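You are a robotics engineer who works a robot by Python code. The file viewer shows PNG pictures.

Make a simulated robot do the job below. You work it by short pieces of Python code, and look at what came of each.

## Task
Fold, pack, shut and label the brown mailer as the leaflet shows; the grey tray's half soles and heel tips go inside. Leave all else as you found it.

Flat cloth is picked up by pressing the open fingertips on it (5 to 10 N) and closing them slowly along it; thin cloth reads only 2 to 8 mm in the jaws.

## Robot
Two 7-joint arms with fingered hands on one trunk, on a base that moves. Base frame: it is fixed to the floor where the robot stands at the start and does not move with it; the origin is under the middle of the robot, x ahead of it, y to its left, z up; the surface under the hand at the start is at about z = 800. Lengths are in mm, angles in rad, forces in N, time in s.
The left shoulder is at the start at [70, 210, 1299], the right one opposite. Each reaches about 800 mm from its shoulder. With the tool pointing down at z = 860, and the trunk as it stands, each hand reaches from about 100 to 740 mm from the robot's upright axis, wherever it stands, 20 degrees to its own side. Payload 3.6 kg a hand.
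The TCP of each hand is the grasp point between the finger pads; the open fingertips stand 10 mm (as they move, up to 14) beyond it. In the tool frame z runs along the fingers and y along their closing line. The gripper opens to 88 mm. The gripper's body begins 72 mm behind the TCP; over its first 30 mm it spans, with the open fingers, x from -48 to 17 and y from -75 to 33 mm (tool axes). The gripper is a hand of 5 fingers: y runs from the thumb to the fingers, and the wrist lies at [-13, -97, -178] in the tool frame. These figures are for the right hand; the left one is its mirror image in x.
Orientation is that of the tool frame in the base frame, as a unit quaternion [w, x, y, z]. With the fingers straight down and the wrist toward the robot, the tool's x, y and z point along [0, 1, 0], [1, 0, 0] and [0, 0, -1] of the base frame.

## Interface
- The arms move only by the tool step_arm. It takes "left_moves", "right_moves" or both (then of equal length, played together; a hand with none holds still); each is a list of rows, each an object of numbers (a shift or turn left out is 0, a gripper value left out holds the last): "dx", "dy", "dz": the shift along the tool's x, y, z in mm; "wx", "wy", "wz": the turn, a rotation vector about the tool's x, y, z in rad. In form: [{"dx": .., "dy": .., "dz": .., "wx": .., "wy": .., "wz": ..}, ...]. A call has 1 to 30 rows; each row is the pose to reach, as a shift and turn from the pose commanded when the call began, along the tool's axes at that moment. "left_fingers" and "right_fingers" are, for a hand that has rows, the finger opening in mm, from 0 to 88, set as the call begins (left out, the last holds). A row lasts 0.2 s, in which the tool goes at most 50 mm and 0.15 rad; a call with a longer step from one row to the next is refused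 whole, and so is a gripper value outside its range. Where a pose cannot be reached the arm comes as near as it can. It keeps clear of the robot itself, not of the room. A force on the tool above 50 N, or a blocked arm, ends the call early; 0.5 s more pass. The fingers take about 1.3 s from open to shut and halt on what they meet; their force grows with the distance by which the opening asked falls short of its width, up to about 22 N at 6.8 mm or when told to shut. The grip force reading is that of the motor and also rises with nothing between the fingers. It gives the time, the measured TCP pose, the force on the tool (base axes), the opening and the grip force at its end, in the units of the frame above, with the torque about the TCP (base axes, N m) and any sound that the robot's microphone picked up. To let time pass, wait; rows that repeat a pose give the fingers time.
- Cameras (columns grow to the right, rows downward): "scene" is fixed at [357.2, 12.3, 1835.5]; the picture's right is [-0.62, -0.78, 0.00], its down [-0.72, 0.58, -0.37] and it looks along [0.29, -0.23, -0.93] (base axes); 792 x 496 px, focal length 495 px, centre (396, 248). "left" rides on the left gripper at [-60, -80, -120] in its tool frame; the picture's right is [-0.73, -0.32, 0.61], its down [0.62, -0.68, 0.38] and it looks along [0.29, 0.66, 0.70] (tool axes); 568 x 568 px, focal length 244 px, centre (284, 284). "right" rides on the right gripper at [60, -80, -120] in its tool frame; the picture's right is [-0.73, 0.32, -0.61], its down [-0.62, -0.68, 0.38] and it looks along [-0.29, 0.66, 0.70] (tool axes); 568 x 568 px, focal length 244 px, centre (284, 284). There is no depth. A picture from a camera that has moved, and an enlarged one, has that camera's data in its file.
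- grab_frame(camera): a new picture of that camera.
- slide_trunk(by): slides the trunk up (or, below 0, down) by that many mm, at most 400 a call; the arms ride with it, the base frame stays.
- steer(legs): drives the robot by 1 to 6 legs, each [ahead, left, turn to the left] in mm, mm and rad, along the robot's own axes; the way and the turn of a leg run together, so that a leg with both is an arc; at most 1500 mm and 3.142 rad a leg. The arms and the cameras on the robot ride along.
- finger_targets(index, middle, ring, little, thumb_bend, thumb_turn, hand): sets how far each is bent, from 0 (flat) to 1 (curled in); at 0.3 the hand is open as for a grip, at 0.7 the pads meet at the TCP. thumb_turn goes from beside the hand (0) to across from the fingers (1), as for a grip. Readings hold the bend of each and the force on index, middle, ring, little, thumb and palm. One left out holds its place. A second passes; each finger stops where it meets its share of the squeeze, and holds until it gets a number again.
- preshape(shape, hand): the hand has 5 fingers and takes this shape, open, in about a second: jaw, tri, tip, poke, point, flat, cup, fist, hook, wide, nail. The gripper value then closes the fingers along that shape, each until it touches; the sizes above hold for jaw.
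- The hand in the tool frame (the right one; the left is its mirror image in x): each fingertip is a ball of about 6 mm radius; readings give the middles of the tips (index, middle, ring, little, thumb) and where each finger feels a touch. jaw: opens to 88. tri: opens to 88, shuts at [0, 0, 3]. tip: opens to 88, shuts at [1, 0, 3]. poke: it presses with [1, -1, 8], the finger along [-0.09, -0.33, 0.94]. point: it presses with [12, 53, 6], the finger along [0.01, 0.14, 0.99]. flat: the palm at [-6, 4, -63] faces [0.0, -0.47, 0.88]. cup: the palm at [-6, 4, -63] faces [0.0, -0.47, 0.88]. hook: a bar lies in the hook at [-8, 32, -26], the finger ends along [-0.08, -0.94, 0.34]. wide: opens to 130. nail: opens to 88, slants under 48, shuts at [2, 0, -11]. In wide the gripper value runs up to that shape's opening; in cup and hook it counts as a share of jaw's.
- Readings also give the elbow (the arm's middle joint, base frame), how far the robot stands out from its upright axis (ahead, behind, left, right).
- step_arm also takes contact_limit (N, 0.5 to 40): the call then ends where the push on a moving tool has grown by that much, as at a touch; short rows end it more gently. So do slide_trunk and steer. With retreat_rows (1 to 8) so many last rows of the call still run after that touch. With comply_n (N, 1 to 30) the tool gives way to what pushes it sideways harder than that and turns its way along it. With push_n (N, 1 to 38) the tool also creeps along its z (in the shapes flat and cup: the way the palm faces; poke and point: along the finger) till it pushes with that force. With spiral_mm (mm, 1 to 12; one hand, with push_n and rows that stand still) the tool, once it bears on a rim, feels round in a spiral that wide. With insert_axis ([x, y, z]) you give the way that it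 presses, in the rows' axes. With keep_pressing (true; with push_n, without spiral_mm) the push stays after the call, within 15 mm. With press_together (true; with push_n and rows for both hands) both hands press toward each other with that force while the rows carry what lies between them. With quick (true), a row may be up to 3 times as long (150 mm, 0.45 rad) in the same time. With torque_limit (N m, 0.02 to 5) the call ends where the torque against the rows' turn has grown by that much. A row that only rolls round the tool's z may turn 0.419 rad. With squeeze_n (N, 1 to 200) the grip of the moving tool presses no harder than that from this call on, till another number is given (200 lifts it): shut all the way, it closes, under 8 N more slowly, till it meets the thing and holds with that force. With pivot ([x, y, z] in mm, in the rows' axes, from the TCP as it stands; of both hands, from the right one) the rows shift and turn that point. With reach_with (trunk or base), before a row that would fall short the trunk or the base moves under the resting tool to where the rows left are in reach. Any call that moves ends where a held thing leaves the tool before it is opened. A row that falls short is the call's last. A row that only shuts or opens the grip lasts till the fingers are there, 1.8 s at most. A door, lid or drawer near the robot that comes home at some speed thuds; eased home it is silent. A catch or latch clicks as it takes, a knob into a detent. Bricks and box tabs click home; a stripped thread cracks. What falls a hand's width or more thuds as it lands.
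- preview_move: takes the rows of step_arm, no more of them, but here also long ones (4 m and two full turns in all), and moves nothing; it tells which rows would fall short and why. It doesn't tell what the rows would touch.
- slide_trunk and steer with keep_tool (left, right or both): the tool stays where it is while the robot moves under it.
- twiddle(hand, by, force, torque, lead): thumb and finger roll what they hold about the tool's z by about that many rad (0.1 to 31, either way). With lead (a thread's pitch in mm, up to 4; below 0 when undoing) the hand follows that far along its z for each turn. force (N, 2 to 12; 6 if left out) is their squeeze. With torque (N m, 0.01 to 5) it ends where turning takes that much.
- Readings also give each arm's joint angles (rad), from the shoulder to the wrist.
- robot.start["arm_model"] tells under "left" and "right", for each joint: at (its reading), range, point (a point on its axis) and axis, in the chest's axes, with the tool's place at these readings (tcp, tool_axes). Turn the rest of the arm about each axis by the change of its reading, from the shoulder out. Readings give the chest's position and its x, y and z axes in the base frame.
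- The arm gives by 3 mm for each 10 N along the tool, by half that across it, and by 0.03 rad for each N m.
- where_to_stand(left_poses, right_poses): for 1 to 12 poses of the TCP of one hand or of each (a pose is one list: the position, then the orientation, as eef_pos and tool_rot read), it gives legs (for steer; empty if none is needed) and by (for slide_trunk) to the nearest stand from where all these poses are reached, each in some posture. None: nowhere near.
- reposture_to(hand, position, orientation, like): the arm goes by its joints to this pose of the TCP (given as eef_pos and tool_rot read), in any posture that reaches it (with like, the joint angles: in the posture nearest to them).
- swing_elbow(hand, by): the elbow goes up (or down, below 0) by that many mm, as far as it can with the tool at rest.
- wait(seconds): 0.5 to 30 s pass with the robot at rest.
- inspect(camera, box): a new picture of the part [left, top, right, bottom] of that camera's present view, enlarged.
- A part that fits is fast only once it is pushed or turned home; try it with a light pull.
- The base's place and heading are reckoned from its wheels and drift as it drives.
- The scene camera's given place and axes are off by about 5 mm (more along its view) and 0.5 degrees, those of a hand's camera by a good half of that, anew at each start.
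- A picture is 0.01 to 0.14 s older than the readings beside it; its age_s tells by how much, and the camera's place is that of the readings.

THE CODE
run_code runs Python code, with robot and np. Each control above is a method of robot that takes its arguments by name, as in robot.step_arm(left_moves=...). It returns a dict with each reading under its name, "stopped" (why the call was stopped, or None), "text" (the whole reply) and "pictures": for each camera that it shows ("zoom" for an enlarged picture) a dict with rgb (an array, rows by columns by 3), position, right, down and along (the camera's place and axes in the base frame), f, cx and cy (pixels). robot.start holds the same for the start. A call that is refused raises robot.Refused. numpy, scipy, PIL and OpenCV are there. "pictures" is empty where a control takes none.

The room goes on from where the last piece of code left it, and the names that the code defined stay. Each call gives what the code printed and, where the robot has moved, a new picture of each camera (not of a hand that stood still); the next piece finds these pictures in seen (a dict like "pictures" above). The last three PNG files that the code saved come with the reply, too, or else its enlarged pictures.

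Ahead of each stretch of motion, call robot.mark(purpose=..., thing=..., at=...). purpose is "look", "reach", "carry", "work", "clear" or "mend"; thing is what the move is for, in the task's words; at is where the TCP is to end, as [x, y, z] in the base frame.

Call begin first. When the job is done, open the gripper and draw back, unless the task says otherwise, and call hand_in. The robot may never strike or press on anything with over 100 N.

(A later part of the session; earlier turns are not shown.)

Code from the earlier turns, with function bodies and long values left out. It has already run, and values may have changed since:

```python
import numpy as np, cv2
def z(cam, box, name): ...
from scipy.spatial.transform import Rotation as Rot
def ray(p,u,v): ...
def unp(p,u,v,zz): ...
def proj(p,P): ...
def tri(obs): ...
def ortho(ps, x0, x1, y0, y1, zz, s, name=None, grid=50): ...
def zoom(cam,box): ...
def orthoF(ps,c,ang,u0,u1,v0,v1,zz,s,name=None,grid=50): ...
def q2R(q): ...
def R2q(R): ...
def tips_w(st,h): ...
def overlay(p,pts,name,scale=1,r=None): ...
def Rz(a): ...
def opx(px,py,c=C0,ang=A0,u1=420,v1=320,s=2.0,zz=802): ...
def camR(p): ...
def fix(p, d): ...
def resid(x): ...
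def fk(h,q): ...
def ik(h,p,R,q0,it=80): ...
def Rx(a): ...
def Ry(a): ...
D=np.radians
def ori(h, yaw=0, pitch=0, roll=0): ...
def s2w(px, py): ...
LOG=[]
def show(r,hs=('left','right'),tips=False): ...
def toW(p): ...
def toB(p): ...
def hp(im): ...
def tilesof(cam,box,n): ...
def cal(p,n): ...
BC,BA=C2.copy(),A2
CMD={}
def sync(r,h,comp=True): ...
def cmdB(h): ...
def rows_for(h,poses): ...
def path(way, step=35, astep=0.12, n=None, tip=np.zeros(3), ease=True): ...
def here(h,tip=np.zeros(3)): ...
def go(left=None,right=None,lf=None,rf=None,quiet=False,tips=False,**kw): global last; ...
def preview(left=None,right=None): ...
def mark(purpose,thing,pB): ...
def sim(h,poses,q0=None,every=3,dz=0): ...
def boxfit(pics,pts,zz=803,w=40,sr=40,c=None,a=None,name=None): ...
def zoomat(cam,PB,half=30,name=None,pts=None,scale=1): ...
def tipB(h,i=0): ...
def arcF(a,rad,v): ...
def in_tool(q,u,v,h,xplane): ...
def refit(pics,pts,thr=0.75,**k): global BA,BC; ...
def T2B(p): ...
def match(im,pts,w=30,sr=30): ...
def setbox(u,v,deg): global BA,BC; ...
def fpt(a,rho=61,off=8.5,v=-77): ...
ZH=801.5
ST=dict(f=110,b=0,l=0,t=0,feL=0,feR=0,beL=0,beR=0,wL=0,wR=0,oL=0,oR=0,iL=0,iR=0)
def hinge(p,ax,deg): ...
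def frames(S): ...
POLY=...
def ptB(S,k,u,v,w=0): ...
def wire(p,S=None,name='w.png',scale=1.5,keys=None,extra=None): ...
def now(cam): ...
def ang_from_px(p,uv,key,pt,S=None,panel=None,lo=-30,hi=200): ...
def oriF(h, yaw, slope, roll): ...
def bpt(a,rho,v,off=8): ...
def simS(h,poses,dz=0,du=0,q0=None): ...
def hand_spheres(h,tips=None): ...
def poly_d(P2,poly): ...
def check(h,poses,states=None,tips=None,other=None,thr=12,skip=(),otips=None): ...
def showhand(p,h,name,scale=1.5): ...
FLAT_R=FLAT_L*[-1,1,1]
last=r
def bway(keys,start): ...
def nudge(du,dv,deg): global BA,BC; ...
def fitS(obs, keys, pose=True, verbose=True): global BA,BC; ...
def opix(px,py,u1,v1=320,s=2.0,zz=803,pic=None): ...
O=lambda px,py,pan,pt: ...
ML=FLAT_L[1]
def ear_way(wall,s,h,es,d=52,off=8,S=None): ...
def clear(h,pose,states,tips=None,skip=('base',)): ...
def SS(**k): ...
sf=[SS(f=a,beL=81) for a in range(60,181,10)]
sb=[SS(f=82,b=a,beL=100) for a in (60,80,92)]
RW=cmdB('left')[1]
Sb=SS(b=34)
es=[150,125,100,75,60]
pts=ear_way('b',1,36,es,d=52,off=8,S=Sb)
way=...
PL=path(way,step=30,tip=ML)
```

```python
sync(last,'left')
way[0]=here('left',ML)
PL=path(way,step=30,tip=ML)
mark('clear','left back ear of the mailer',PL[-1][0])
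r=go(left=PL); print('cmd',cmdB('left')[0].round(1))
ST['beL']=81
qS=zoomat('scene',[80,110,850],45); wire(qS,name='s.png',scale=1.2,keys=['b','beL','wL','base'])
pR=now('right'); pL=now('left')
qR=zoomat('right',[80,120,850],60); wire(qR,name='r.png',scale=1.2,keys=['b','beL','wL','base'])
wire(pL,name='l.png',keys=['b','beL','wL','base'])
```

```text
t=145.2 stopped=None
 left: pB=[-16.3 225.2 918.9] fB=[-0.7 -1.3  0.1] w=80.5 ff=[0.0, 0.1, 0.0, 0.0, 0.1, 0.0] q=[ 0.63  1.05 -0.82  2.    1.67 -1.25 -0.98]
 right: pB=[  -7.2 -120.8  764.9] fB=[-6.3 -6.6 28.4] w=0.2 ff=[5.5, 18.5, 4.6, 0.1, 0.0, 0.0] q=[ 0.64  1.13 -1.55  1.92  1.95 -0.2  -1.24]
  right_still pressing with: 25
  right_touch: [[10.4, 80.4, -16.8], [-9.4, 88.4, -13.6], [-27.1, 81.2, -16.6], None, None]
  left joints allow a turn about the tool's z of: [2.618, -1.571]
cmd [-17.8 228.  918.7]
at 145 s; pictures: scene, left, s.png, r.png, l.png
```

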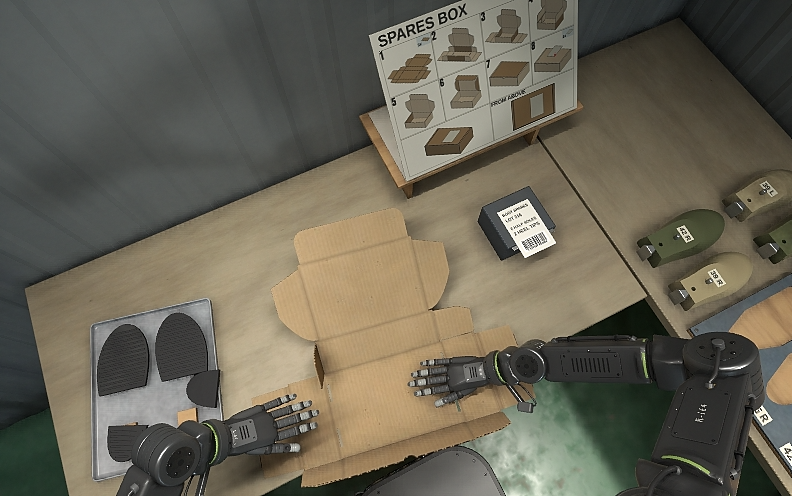

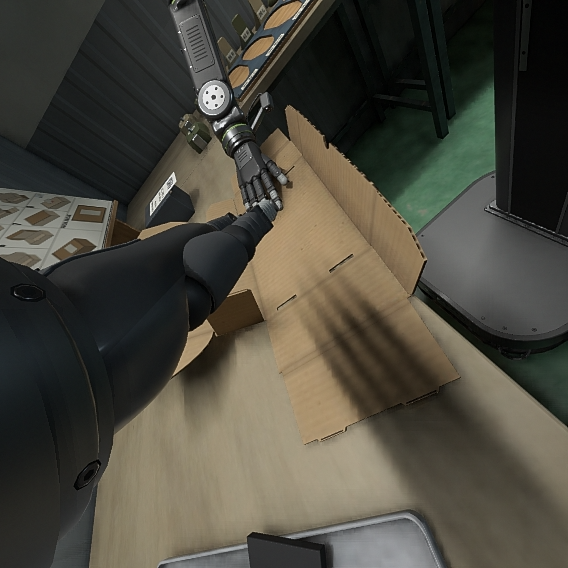

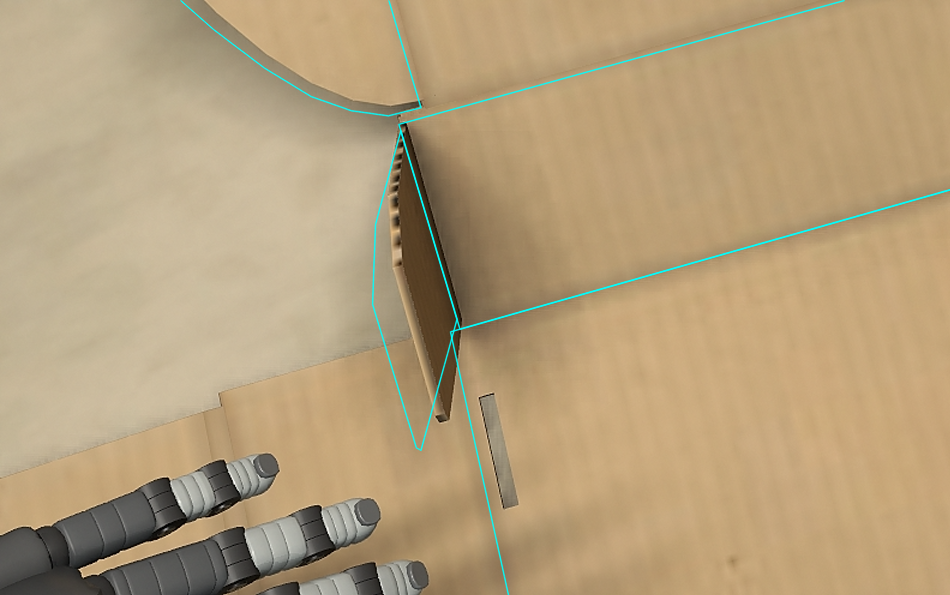

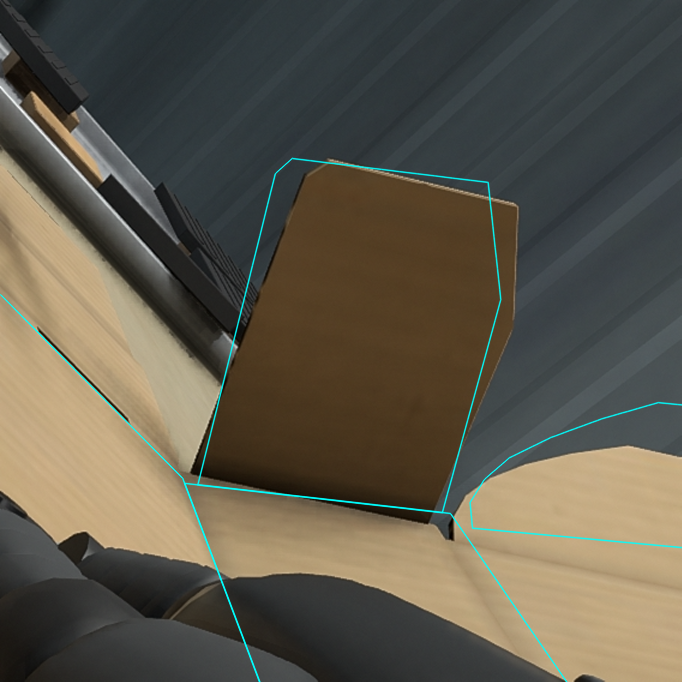

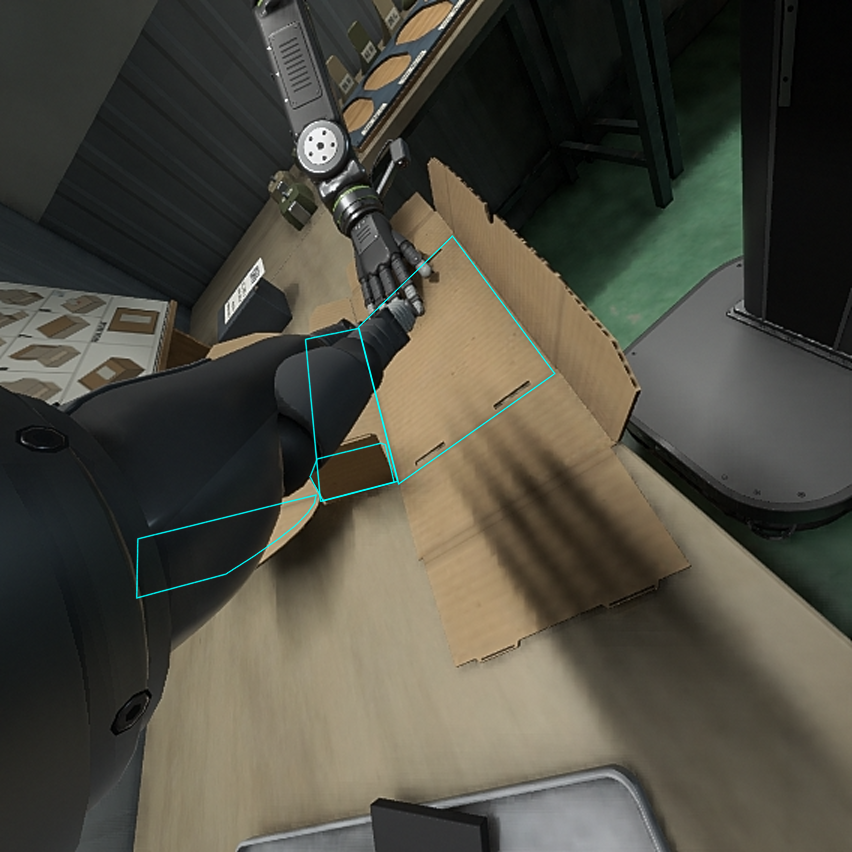

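```python
qS2=qS;qR2=qR
obs=[(qR,(517/1.2,205/1.2),'beL',(134.5,199.5,1.5)),(qR,(512/1.2,325/1.2),'beL',(146.5,175,1.5)),(qR,(327/1.2,162/1.2),'beL',(88,199.5,1.5)),
     (qS,(398/1.2,266/1.2),'beL',(134.5,199.5)),(qS,(441/1.2,416/1.2),'beL',(88,199.5)),(qS,(394/1.2,195/1.2),'beL',(146.5,175))]
fitS(obs,['b','beL'],pose=False)
JAW=lambda w,h='right': np.array([[5,6+w/2,3],[-9,6+w/2,3],[-23,6+w/2,0],[-36,8+w*0.45,-12],[0,-6-w/2,2]])*[1 if h=='right' else -1,1,1]
RH=ori('right',80,0,0); pRH=np.array([14,-45,812.])
sb=[SS(f=82,b=a,beL=100) for a in (60,80,92)]
a=clear('right',(pRH,RH),sf,JAW(70)); b=clear('right',(pRH,RH),sb,JAW(70))
print(a['f'],a['feR'],b['b'],b['beR'],b['l'],b['wR'])
# tip shape tips from log
for t in LOG:
    if 'shape: tip' in t:
        i=t.find('_shape: tip'); h='left' if t[i-4:i]=='left' else 'right'
        L=[x for x in t.split('\n') if x.startswith(h+'_fingertips') or x.startswith(h+'_width') or x.startswith(h+'_ft_force') or x.startswith(h+'_finger forces') or x.startswith('t:')]
        print(L)
```

```text
{'b': 31.7, 'beL': 87.4} res mm [2.1 2.2 2.3 1.9 1.7 1.7]
(10.6, 'thumb tip') (34.4, 'thumb tip') (12.5, 'little') (53.2, 'palm') (12.4, 'little') (9.5, 'wrist')
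at 145 s; pictures: none, as the robot has not moved
```

```python
seenk=set()
for t in LOG:
    d={x.split(':')[0]:x.split(':',1)[1] for x in t.split('\n') if ':' in x}
    for h in('left','right'):
        k=(h,d.get(h+'_shape'),round(float(d.get(h+'_width',0))/6))
        if k not in seenk:
            seenk.add(k); print(d.get('t'),h,d.get(h+'_shape'),d.get(h+'_width'),d.get(h+'_bend'),d.get(h+'_fingertips'))
```

```text
8.5 left  jaw  29.6  [0.56, 0.57, 0.56, 0.56, 0.57, 1.0]  [[-5.4, 20.1, 3.0], [9.8, 20.8, 3.2], [22.6, 21.2, -0.2], [36.3, 23.1, -10.4], [0.4, -21.0, 2.3]]
 8.5 right  fingers  104.3  [0.0, 1.0, 1.0, 1.0, 0.37, 0.22]  [[10.1, 82.5, -22.1], [-7.9, -5.7, -49.1], [-20.5, -8.4, -53.3], [-30.2, -8.7, -55.6], [76.8, -15.5, -39.2]]
 23.7 right  fingers  106.5  [0.0, 1.0, 1.0, 1.0, 0.37, 0.22]  [[10.8, 84.9, -25.6], [-7.9, -5.7, -49.1], [-20.5, -8.4, -53.3], [-30.2, -8.7, -55.6], [76.8, -15.5, -39.2]]
 37.2 right  nail  30.1  [0.67, 0.93, 0.95, 0.96, 0.48, 1.0]  [[0.8, 20.9, -11.4], [-7.8, -2.6, -40.6], [-21.0, -6.1, -45.9], [-31.4, -7.4, -52.7], [1.3, -22.3, -12.3]]
 47.9 right  nail  44.2  [0.57, 0.93, 0.95, 0.96, 0.38, 1.0]  [[0.4, 28.5, -10.8], [-7.8, -2.6, -40.6], [-21.0, -6.1, -45.9], [-31.4, -7.4, -52.7], [0.6, -28.3, -11.2]]
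 51.5 left  wide  130.0  [0.13, 0.15, 0.12, 0.0, 0.0, 1.0]  [[-4.8, 71.4, -13.2], [9.7, 71.9, -11.0], [23.7, 70.8, -13.9], [38.3, 65.9, -31.9], [0.0, -71.3, -13.1]]
 56.9 right  nail  86.0  [0.3, 0.93, 0.95, 0.96, 0.11, 0.98]  [[0.3, 49.0, 2.9], [-7.8, -2.6, -40.6], [-21.0, -6.1, -45.9], [-31.4, -7.4, -52.7], [0.1, -49.7, 0.4]]
 60.7 right  nail  77.7  [0.32, 0.93, 0.95, 0.96, 0.11, 0.98]  [[0.1, 48.3, 1.2], [-7.8, -2.6, -40.6], [-21.0, -6.1, -45.9], [-31.4, -7.4, -52.7], [0.1, -49.7, 0.4]]
 82.4 right  nail  45.2  [0.56, 0.93, 0.95, 0.96, 0.38, 1.0]  [[0.5, 27.8, -10.2], [-7.8, -2.6, -40.6], [-20.5, -5.7, -46.8], [-31.4, -7.4, -52.7], [-0.1, -30.2, -11.6]]
 95.9 left  flat  0.2  [0.0, 0.0, 0.0, 0.0, 0.7, 0.0]  [[-10.9, 80.6, -20.6], [10.1, 89.2, -16.1], [26.2, 81.7, -19.6], [46.1, 62.5, -30.0], [-34.7, 46.5, -40.5]]
 95.9 right  nail  0.0  [0.76, 0.98, 0.99, 1.0, 0.5, 1.0]  [[3.4, 4.2, -9.4], [-7.1, -3.0, -45.6], [-21.0, -6.1, -52.1], [-29.4, -6.9, -56.6], [2.4, -9.6, -12.1]]
 106.8 left  flat  80.8  [0.0, 0.0, 0.01, 0.0, 0.7, 0.0]  [[-8.2, 80.9, -20.7], [10.1, 89.2, -16.1], [26.7, 81.7, -18.6], [46.1, 62.5, -30.0], [-34.7, 46.5, -40.5]]
 123.9 right  flat  80.7  [0.0, 0.0, 0.0, 0.0, 0.7, 0.0]  [[10.1, 81.2, -20.9], [-9.2, 89.1, -17.0], [-28.2, 83.8, -21.2], [-45.8, 63.4, -30.3], [33.6, 48.3, -39.5]]
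 132.2 right  flat  0.0  [0.0, 0.0, 0.0, 0.0, 0.7, 0.0]  [[10.1, 82.1, -20.7], [-7.6, 89.9, -17.8], [-27.5, 81.5, -20.7], [-45.8, 63.4, -30.3], [33.6, 48.3, -39.5]]
at 145 s; pictures: none, as the robot has not moved
```

```python
TIPC=lambda h: np.array([[0.5,6,3],[-7.8,-2.6,-40.6],[-21,-6,-46],[-31,-7,-53],[0.5,-7,3]])*[1 if h=='right' else -1,1,1]
TP=np.array([0,0,3.])
sync(last,'right')
PR=path([here('right'),(cmdB('right')[0]+[3,10,22],cmdB('right')[1]),(pRH+[0,0,22],RH)],step=30)
check('right',PR,skip=('base','oR'))
RL=lambda tilt,yaw=88: Ry(-D(tilt))@ori('left',yaw,0,0)
vP=55
wayL=[here('left',TP),(np.array([-85,130,915.]),RL(8)),(np.array([-135,75,895.]),RL(14)),(np.array([-143,vP-15,858.]),RL(15))]
PLa=path(wayL,step=35,tip=TP)
check('left',PLa,tips=TIPC('left'),other=[(pRH,RH)],otips=JAW(70))
q=sim('left',PLa)
angs=[(78,15,vP-15),(95,15,vP-15),(112,15,vP-15),(130,12,vP-10),(150,8,vP-3)]
wayF=[wayL[-1]]+[(fpt(a,59,8.5,v),RL(t)) for a,t,v in angs]
PLb=path(wayF,step=14,tip=TP)
wayF2=[wayF[-1],(fpt(163,59,8.5,vP),RL(6)),(fpt(176,59,8,vP),RL(5))]
PLc=path(wayF2,step=6,tip=TP,ease=False)
check('left',PLb+PLc,tips=TIPC('left'),other=[(pRH,RH)],otips=JAW(70),skip=('f','feL'),thr=25)
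sim('left',PLb+PLc,q0=q)
preview(left=PLa+PLb+PLc)
```

```text
right 6 rows: {}
left 10 rows: {}
0 [ 0.81  1.13 -1.08  2.06  1.71 -1.09 -0.95] 0.0 0.0 elb [-270.  471. 1118.] wr [ -27.  309. 1097.]
3 [ 0.91  1.14 -1.3   2.33  1.45 -0.91 -0.69] 0.0 0.0 elb [-266.  472. 1126.] wr [ -83.  245. 1096.]
6 [ 0.86  1.04 -1.49  2.51  0.93 -0.86 -0.33] 10.2 0.02 elb [-251.  458. 1099.] wr [-147.  185. 1074.]
7 [ 0.9   0.97 -1.62  2.51  0.75 -0.84 -0.19] 12.6 0.02 elb [-234.  448. 1091.] wr [-159.  166. 1060.]
8 [ 0.88  0.91 -1.69  2.51  0.59 -0.87 -0.09] 5.8 0.01 elb [-225.  437. 1077.] wr [-173.  150. 1048.]
9 [ 0.72  0.86 -1.6   2.49  0.52 -0.93 -0.13] 0.0 0.0 elb [-238.  424. 1048.] wr [-181.  137. 1035.]
left 16 rows: {'table': (6.5, 15, 'thumb tip'), 'base': (3.5, 15, 'thumb tip')}
0 [ 0.68  0.86 -1.53  2.47  0.56 -0.94 -0.18] 0.0 0.0 elb [-241.  422. 1042.] wr [-172.  137. 1035.]
3 [ 0.69  0.82 -1.45  2.39  0.69 -0.93 -0.27] 0.0 0.0 elb [-231.  415. 1040.] wr [-140.  137. 1035.]
6 [ 0.77  0.78 -1.43  2.28  0.82 -0.9  -0.34] 0.0 0.0 elb [-211.  409. 1047.] wr [-104.  137. 1036.]
9 [ 0.83  0.75 -1.44  2.12  1.05 -0.87 -0.47] 0.0 0.0 elb [-195.  405. 1054.] wr [ -61.  146. 1024.]
12 [ 0.84  0.72 -1.43  2.02  1.16 -0.86 -0.56] 0.0 0.0 elb [-190.  400. 1051.] wr [ -40.  152. 1010.]
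15 [ 0.81  0.7  -1.42  1.95  1.19 -0.86 -0.62] 0.0 0.0 elb [-189.  393. 1044.] wr [-30. 152. 995.]
left hand would fall short: row 7, 8, 9 (row 7: joint 4 at its end (1 is at the shoulder); short by 26.0 mm and 0.035 rad; another posture of the arm reaches the last pose; with reach_with the robot looks for a place from which the rows are in reach)
left fingertips at the last pose, as now bent (base frame): [[399.0, -41.0, 838.0], [414.0, -55.0, 836.0], [434.0, -56.0, 841.0], [457.0, -43.0, 852.0], [387.0, 0.0, 854.0]]
at 145 s; pictures: scene
```

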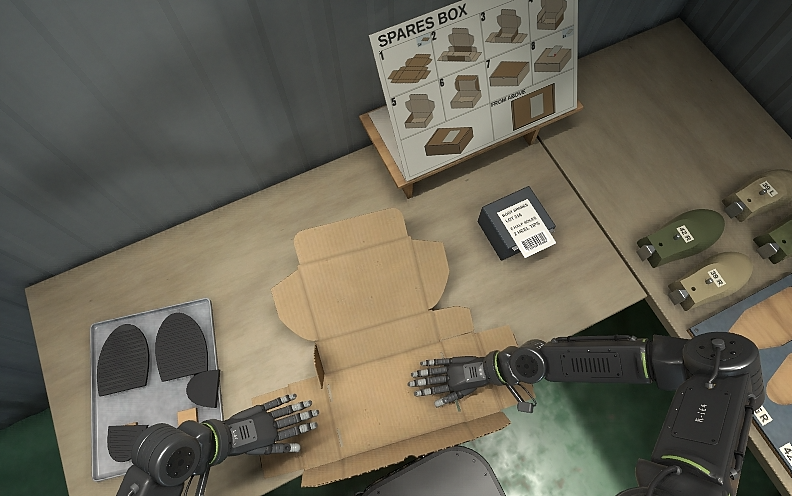

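```python
for dz in (40,70,100):
    q=simS('left',PLa+PLb+PLc,dz=dz); simS('right',PR+[(pRH,RH)],dz=dz)
# later: front-left ear with the same pusher, pinch of the back ear
Sf=SS(f=85)
pe=ear_way('f',1,45,[-12,20,55,90,125,150,172],d=54,off=8,S=Sf); print([p.round() for p in pe])
PE=path([(p,RL(t,y)) for p,t,y in zip(pe,[5,5,5,0,0,0,0],[80]*7)],step=20,tip=TP)
for dz in (70,100): simS('left',PE,dz=dz,q0=q)
```

```text
left dz 40 du 0 err [0.03 0.  ] min [ 0.41  0.66 -1.38  1.84  0.52 -1.05 -1.01] max [ 0.78  1.11 -1.07  2.47  1.65 -0.83 -0.35]
right dz 40 du 0 err [0. 0.] min [ 0.38  0.81 -1.26  1.81  0.93 -0.81 -1.25] max [ 0.55  1.04 -1.17  1.99  1.84 -0.31 -0.2 ]
left dz 70 du 0 err [0.02 0.  ] min [ 0.31  0.62 -1.34  1.75  0.51 -1.02 -1.06] max [ 0.69  1.07 -1.07  2.39  1.61 -0.81 -0.44]
right dz 70 du 0 err [0. 0.] min [ 0.26  0.76 -1.17  1.69  0.93 -0.78 -1.38] max [ 0.47  0.96 -1.12  1.9   1.89 -0.36 -0.29]
left dz 100 du 0 err [0.01 0.  ] min [ 0.23  0.57 -1.3   1.65  0.51 -0.99 -1.12] max [ 0.62  1.03 -1.07  2.3   1.58 -0.79 -0.52]
right dz 100 du 0 err [0. 0.] min [ 0.17  0.7  -1.11  1.57  0.93 -0.75 -1.51] max [ 0.39  0.87 -1.01  1.8   1.91 -0.43 -0.39]
[array([-104.,  174.,  845.]), array([-75., 176., 847.]), array([-46., 160., 850.]), array([-32., 131., 851.]), array([-37.,  98., 851.]), array([-52.,  80., 849.]), array([-70.,  70., 848.])]
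left dz 70 du 0 err [0.01 0.  ] min [ 0.43  0.76 -1.34  1.88  1.05 -0.86 -0.9 ] max [ 0.65  1.09 -1.16  2.06  1.32 -0.68 -0.5 ]
left dz 100 du 0 err [0. 0.] min [ 0.39  0.73 -1.31  1.79  1.05 -0.84 -0.98] max [ 0.57  1.04 -1.16  1.97  1.31 -0.65 -0.58]
at 145 s; pictures: none, as the robot has not moved
```

```python
mark('reach','base of the brown mailer',pRH)
last=robot.slide_trunk(by=70); LOG.append(last['text'])
robot.preshape(shape='jaw',hand='right')
last=robot.preshape(shape='tip',hand='left'); LOG.append(last['text'])
sync(last,'left'); sync(last,'right'); show(last,tips=True)
PR=path([here('right'),(pRH+[0,0,18],RH),(pRH+[0,0,3],RH)],step=20,n=8)
wayL[0]=here('left',TP); wayL[1]=(np.array([-85,130,935.]),RL(8))
PLa=path(wayL,step=35,tip=TP)
check('left',PLa,tips=TIPC('left'),other=PR,otips=JAW(70)); check('right',PR,tips=JAW(88))
preview(left=PLa+PLb+PLc)
```

```text
t=148.6 stopped=None
 left: pB=[-16.  227.1 987.5] fB=[-0.4 -0.4  0.4] w=77.6 ff=[0.0, 0.0, 0.0, 0.1, 0.0, 0.1] q=[ 0.63  1.06 -0.82  2.    1.68 -1.24 -0.98]
   tipsB=[(-11.5, 178.7, 985.2), (-8.8, 230.9, 1025.7), (4.7, 234.8, 1029.7), (14.7, 237.0, 1034.7), (-27.9, 270.2, 984.7)]
 right: pB=[  -0.9 -130.4  818.2] fB=[ 1.6 -1.6  3.4] w=85.3 ff=[0.0, 0.0, 0.0, 0.0, 3.4, 0.0] q=[ 0.74  1.1  -1.67  1.87  1.79 -0.2  -1.08]
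   tipsB=[(1.1, -81.4, 826.0), (15.2, -82.1, 825.1), (28.3, -84.8, 827.4), (40.7, -91.6, 843.0), (-6.4, -182.6, 807.8)]
  right_touch: [None, None, None, None, [0.6, -55.8, 5.1]]
left 10 rows: {}
right 8 rows: {'table': (4.6, 0, 'thumb tip'), 'base': (2.7, 7, 'index tip'), 'oR': (1.6, 0, 'thumb tip')}
every row is in reach
left fingertips at the last pose, as now bent (base frame): [[420.0, -15.0, 817.0], [441.0, 33.0, 858.0], [455.0, 32.0, 866.0], [464.0, 28.0, 873.0], [453.0, 78.0, 817.0]]
at 149 s; pictures: scene, right, left
```

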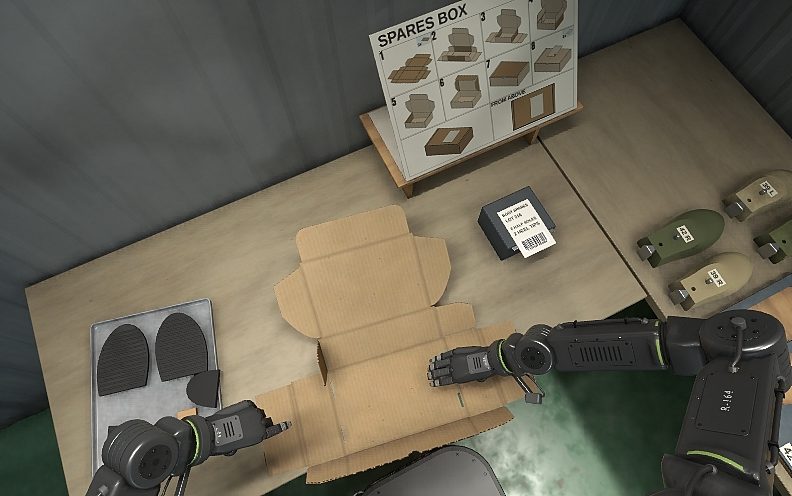

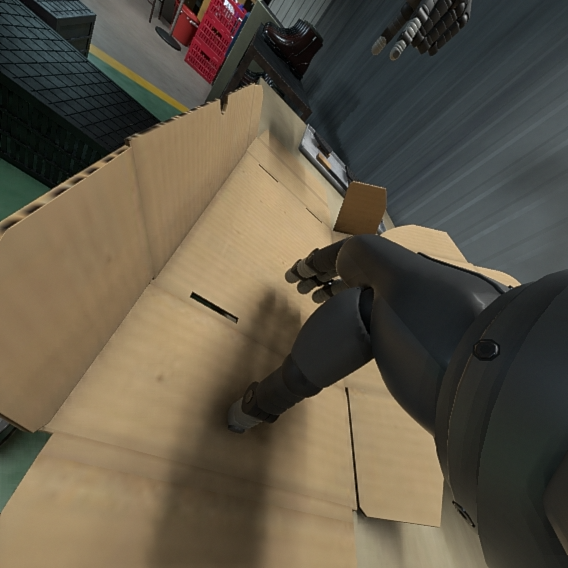

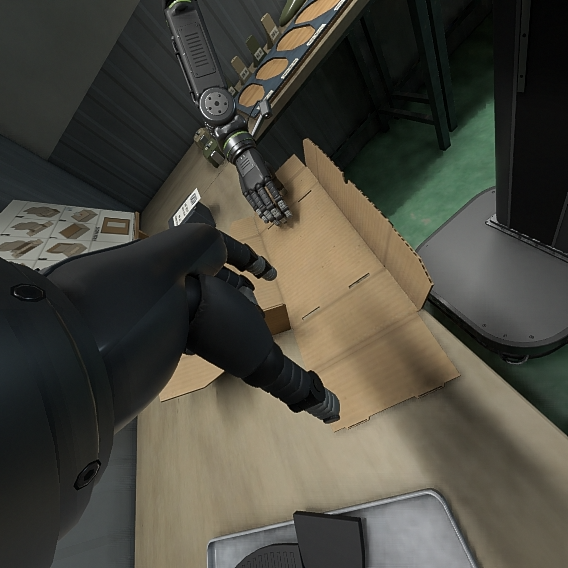

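```python
sc=tilesof('scene',[250,190,530,496],(2,2))
orthoF(sc,BC,BA,-220,220,-320,320,803,2.0,'o.png')
pR=now('right'); pL=now('left')
wire(pL,name='l.png',scale=2); wire(pR,name='r.png',scale=2)
```

```text
at 154 s; pictures: o.png, l.png, r.png
```

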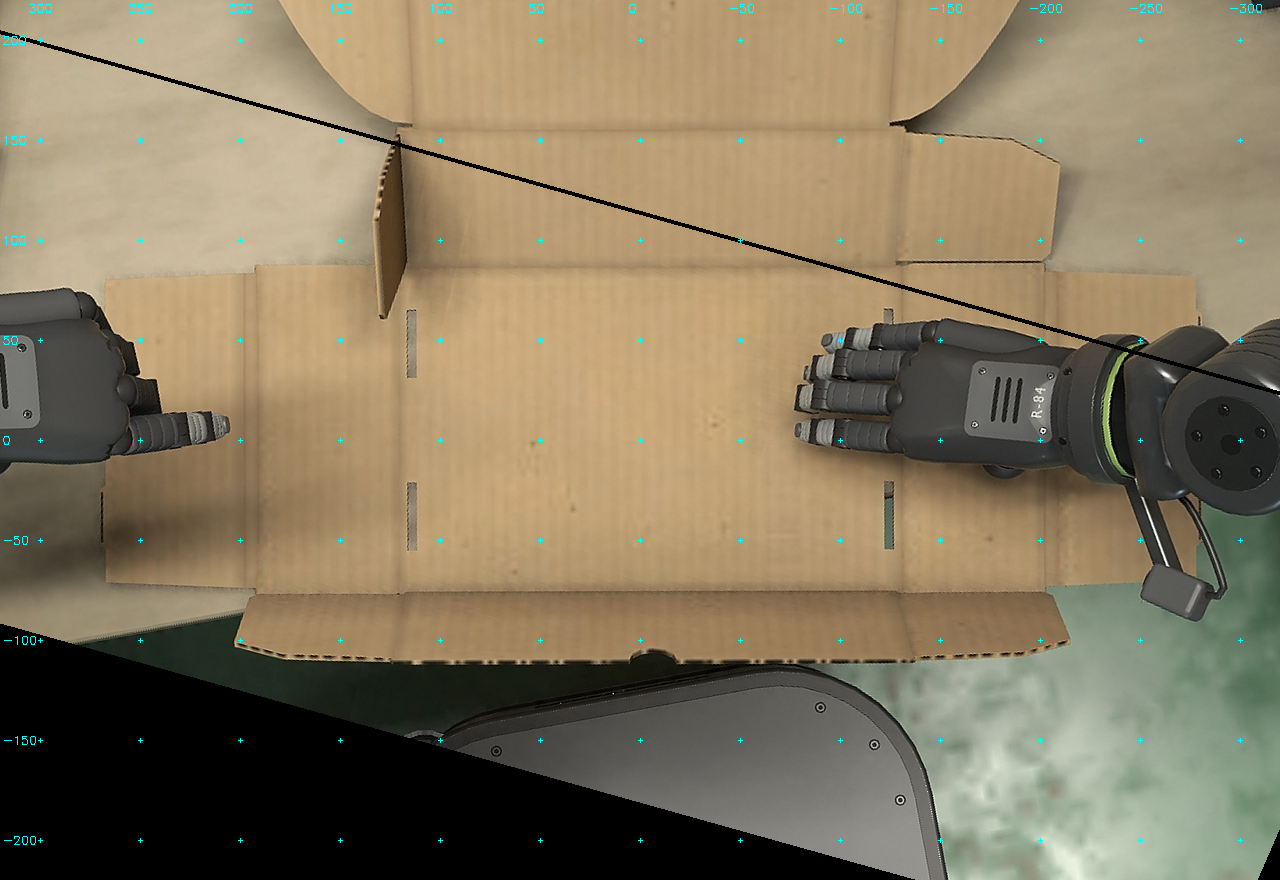

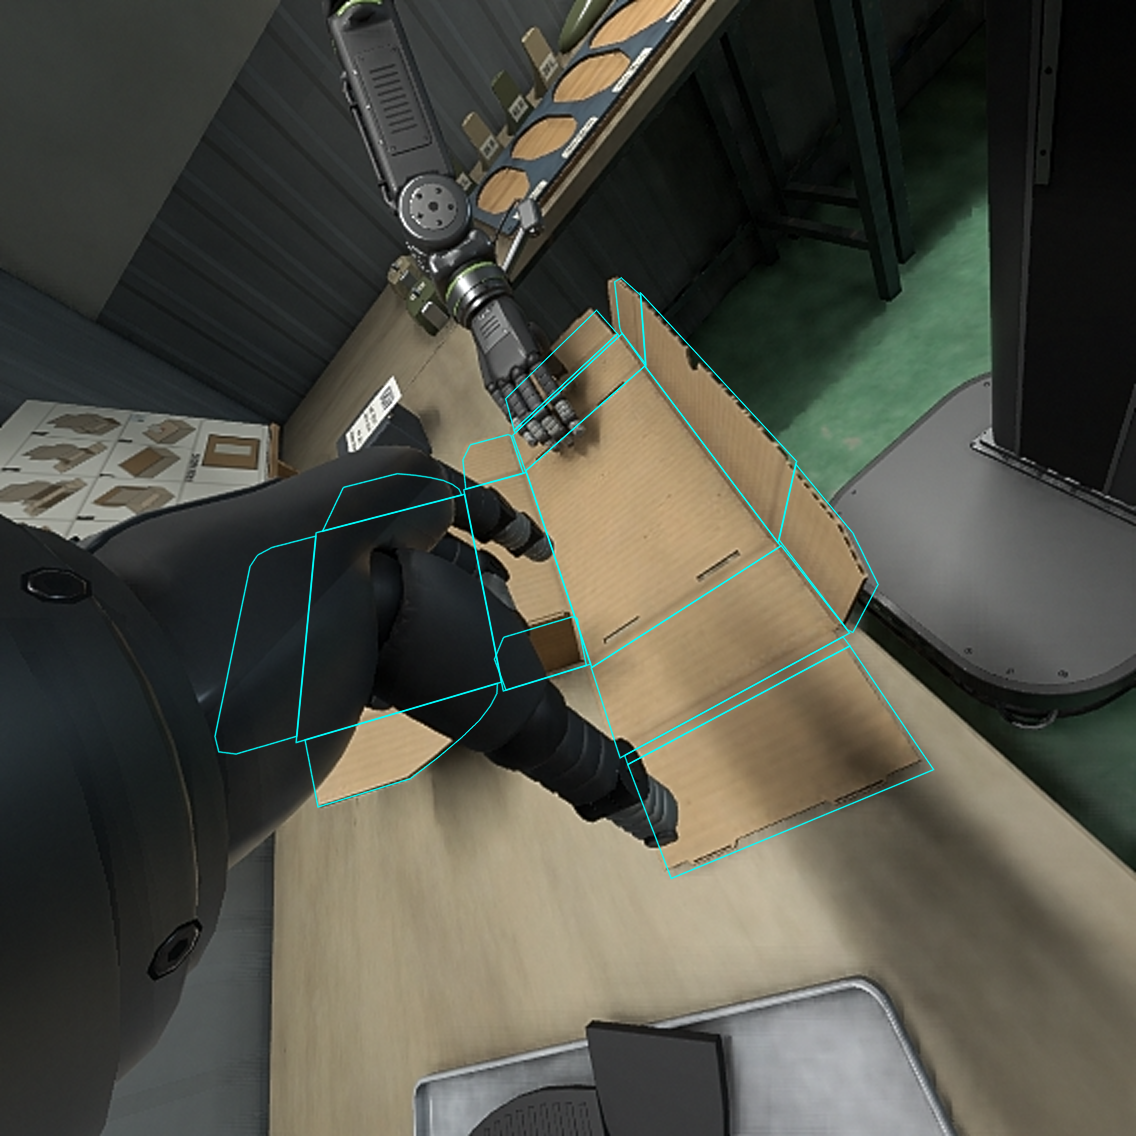

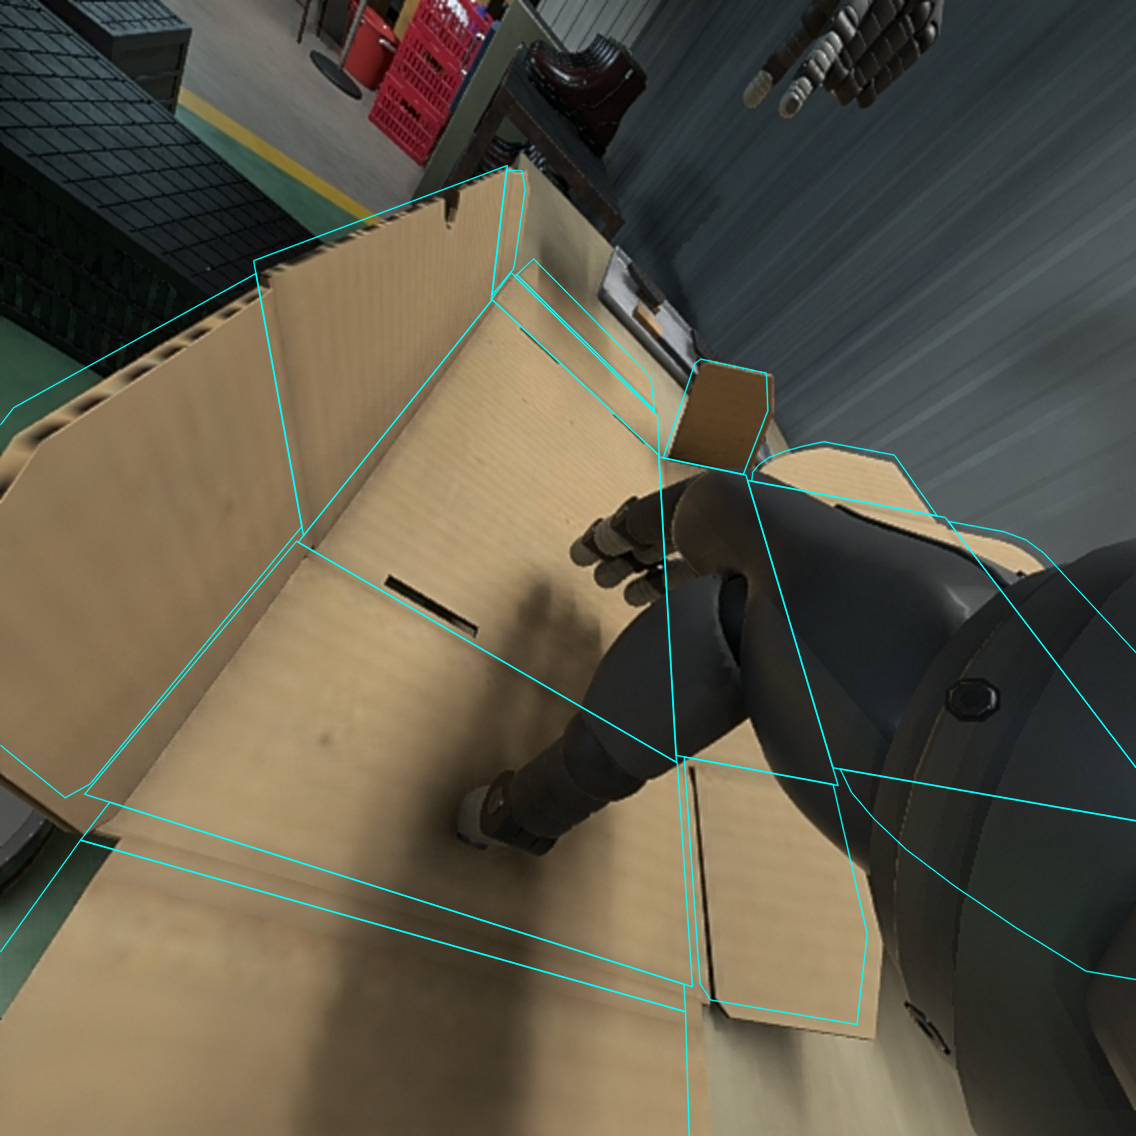

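```python
nudge(5.2,-5.2,0.24)
p0,R0_=CMD['right']; CMD['right']=(p0+[0,0,-2.0],R0_)
PR=path([here('right'),(cmdB('right')[0]+[2,8,14],RH),(pRH+[0,-20,18],RH),(pRH+[0,0,4],RH)],step=20,n=10)
wayL[0]=here('left',TP)
PLa=path(wayL,step=35,tip=TP)
check('left',PLa,tips=TIPC('left'),other=PR,otips=JAW(70)); check('right',PR,tips=JAW(80))
mark('reach','front wall of the mailer (right hand holds the base)',PLa[-1][0])
r=go(left=PLa,right=PR,lf=0,rf=70,tips=True)
print(cmdB('left')[0].round(1),cmdB('right')[0].round(1))
```

```text
box in table frame [-159.7  -27.5] -10.0
left 10 rows: {}
right 10 rows: {'table': (6.2, 0, 'thumb tip'), 'base': (3.7, 9, 'index tip'), 'oR': (3.2, 0, 'thumb tip')}
t=157.7 stopped=None
 left: pB=[-144.4   37.1  865. ] fB=[ 0.6  0.2 -0.6] w=0.0 ff=[0.0, 0.0, 0.1, 0.0, 0.0, 0.1] q=[ 0.15  0.75 -1.16  2.3   0.52 -0.94 -0.55]
   tipsB=[(-145.8, 33.5, 861.9), (-148.1, 41.0, 905.7), (-136.5, 43.8, 915.1), (-128.8, 45.6, 923.3), (-143.8, 42.3, 862.6)]
 right: pB=[ 12.7 -44.6 817.5] fB=[ 0.  -0.5  0.2] w=69.7 ff=[0.0, 0.0, 0.0, 0.1, 0.1, 0.1] q=[ 0.83  0.83 -1.63  1.85  0.9  -0.52 -0.05]
   tipsB=[(14.2, -4.9, 814.4), (28.7, -5.7, 814.8), (43.0, -8.4, 817.8), (54.9, -10.1, 831.5), (5.9, -85.1, 814.4)]
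  left joints allow a turn about the tool's z of: [2.967, -1.396]
  right joints allow a turn about the tool's z of: [1.92, -3.491]
[-143.8   40.   860.9] [ 14. -45. 816.]
at 158 s; pictures: scene, right, left
```

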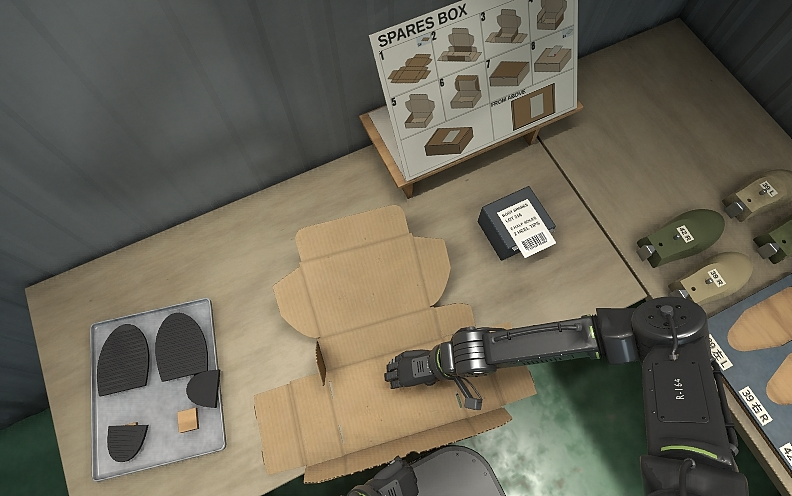

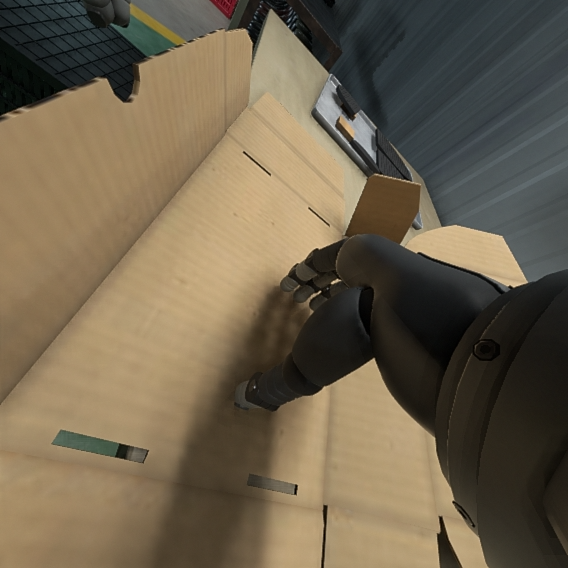

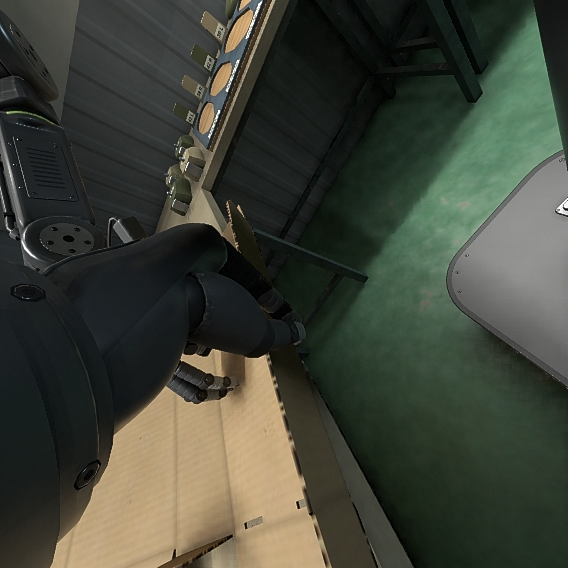

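```python
mark('work','base of the brown mailer (hold it down)',pRH)
r=go(right=[cmdB('right')]*3,push_n=24,keep_pressing=True,tips=True)
sync(last,'left')
wayF[0]=here('left',TP)
PLb=path(wayF,step=14,tip=TP)
mark('work','front wall of the mailer',PLb[-1][0])
r=go(left=PLb,tips=True); print(r['left_touch'])
pR=now('right'); wire(pR,SS(f=150),name='r.png',keys=['base','f','feL','feR'])
```

```text
t=159.0 stopped=None
 left: pB=[-145.5   37.9  864.1] fB=[0.2 0.1 0.8] w=0.0 ff=[0.1, 0.1, 0.0, 0.1, 0.0, 0.0] q=[ 0.16  0.75 -1.16  2.29  0.52 -0.94 -0.55]
   tipsB=[(-150.6, 48.3, 865.0), (-149.8, 40.5, 907.2), (-137.6, 44.0, 916.3), (-129.6, 46.5, 923.7), (-141.1, 33.0, 867.9)]
 right: pB=[ 13.3 -40.4 810.7] fB=[-0.9  0.5 24.5] w=67.2 ff=[0.1, 11.8, 0.0, 0.0, 13.0, 0.1] q=[ 0.82  0.81 -1.64  1.82  0.9  -0.5  -0.06]
   tipsB=[(14.8, -0.6, 807.7), (29.3, -3.0, 809.2), (43.6, -4.1, 811.4), (55.5, -5.9, 825.1), (7.5, -84.3, 808.1)]
  left_mean force: [-0.25, -0.17, 0.09]
  right_mean force: [0.07, 0.16, 13.79]
  right_still pressing with: 24
  right_touch: [None, [-7.3, 38.5, 9.1], None, None, [1.8, -48.7, 8.2]]
  right joints allow a turn about the tool's z of: [1.92, -0.175]
t=162.1 stopped=None
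 left: pB=[-38.8  50.7 845.3] fB=[-11.   -1.1  12.5] w=0.0 ff=[0.1, 0.0, 0.0, 0.1, 28.6, 0.0] q=[ 0.46  0.61 -1.13  1.91  1.   -0.96 -0.78]
   tipsB=[(-42.2, 57.2, 844.4), (-37.7, 53.0, 890.8), (-25.7, 58.3, 898.1), (-17.3, 58.9, 904.2), (-35.0, 42.5, 848.1)]
 right: pB=[ 12.  -43.1 812. ] fB=[ 1.8 -1.8 23.3] w=69.7 ff=[0.0, 10.4, 0.1, 0.0, 12.8, 0.0] q=[ 0.82  0.82 -1.64  1.82  0.91 -0.49 -0.07]
   tipsB=[(14.0, -2.5, 810.3), (29.6, -5.7, 809.9), (42.3, -6.9, 812.9), (54.1, -8.7, 826.7), (6.4, -83.4, 808.2)]
  left_touch: [None, None, None, None, [4.7, 5.3, -4.2]]
  right_still pressing with: 24
  right_touch: [None, [-7.6, 43.2, 9.0], None, None, [2.2, -45.6, 8.1]]
  left joints allow a turn about the tool's z of: [3.665, -1.92]
[None, None, None, None, [4.7, 5.3, -4.2]]
at 162 s; pictures: scene, right, left, r.png
```

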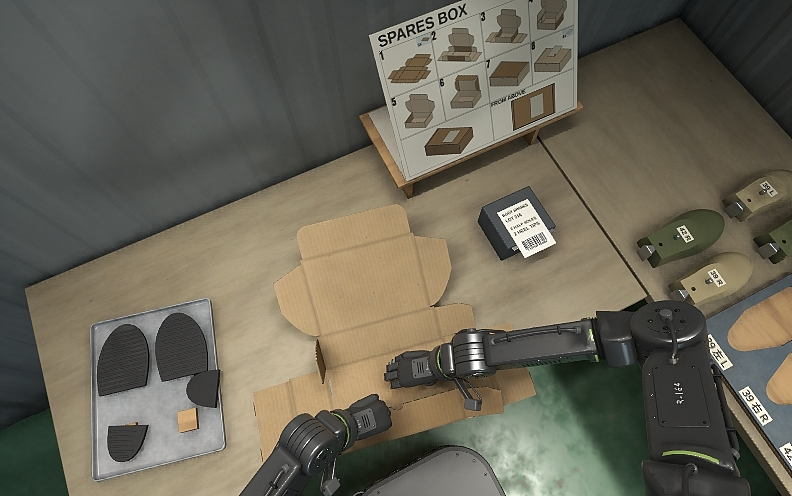

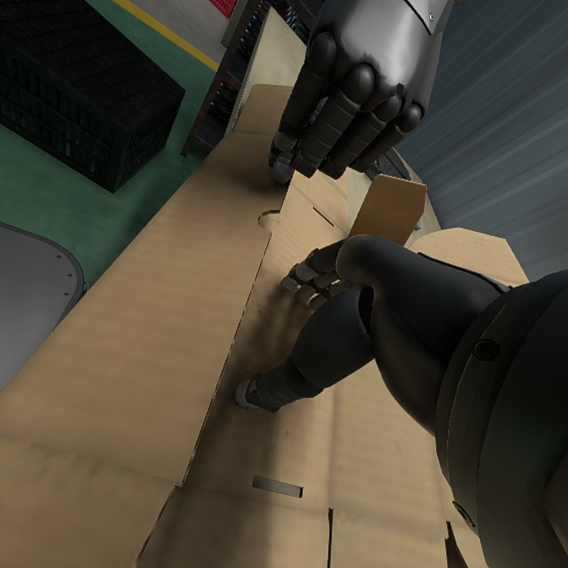

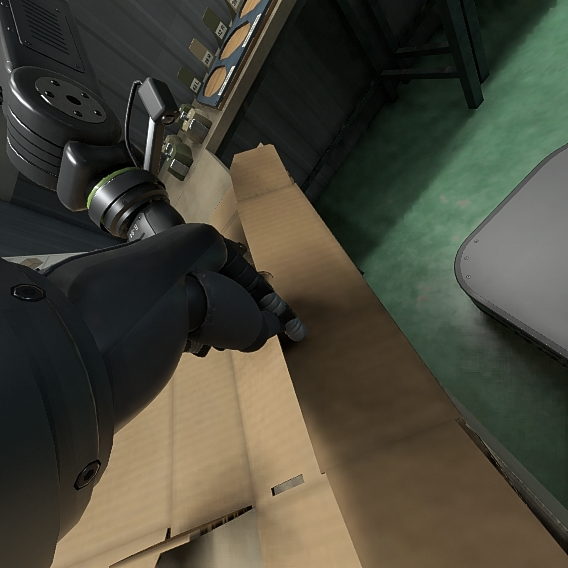

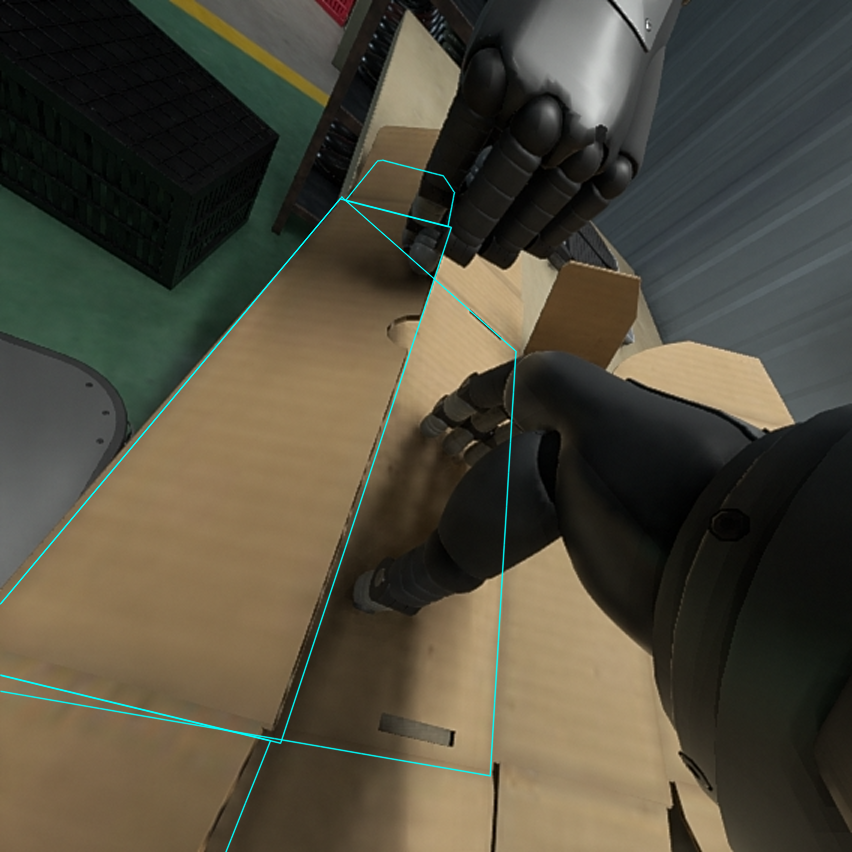

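```python
q1=zoomat('left',[-75,160,815],110); wire(q1,SS(f=148),name='l.png',scale=1.3,keys=['base','f','feL','oL'])
q2=zoomat('right',[-50,160,820],60); wire(q2,SS(f=148),name='r.png',scale=1.3,keys=['base','f','feL','oL'])
q3=zoomat('scene',[-50,-160,820],45); wire(q3,SS(f=148),name='s.png',scale=1.3,keys=['base','f','feR','oR','iR'])
```

```text
at 164 s; pictures: l.png, r.png, s.png
```

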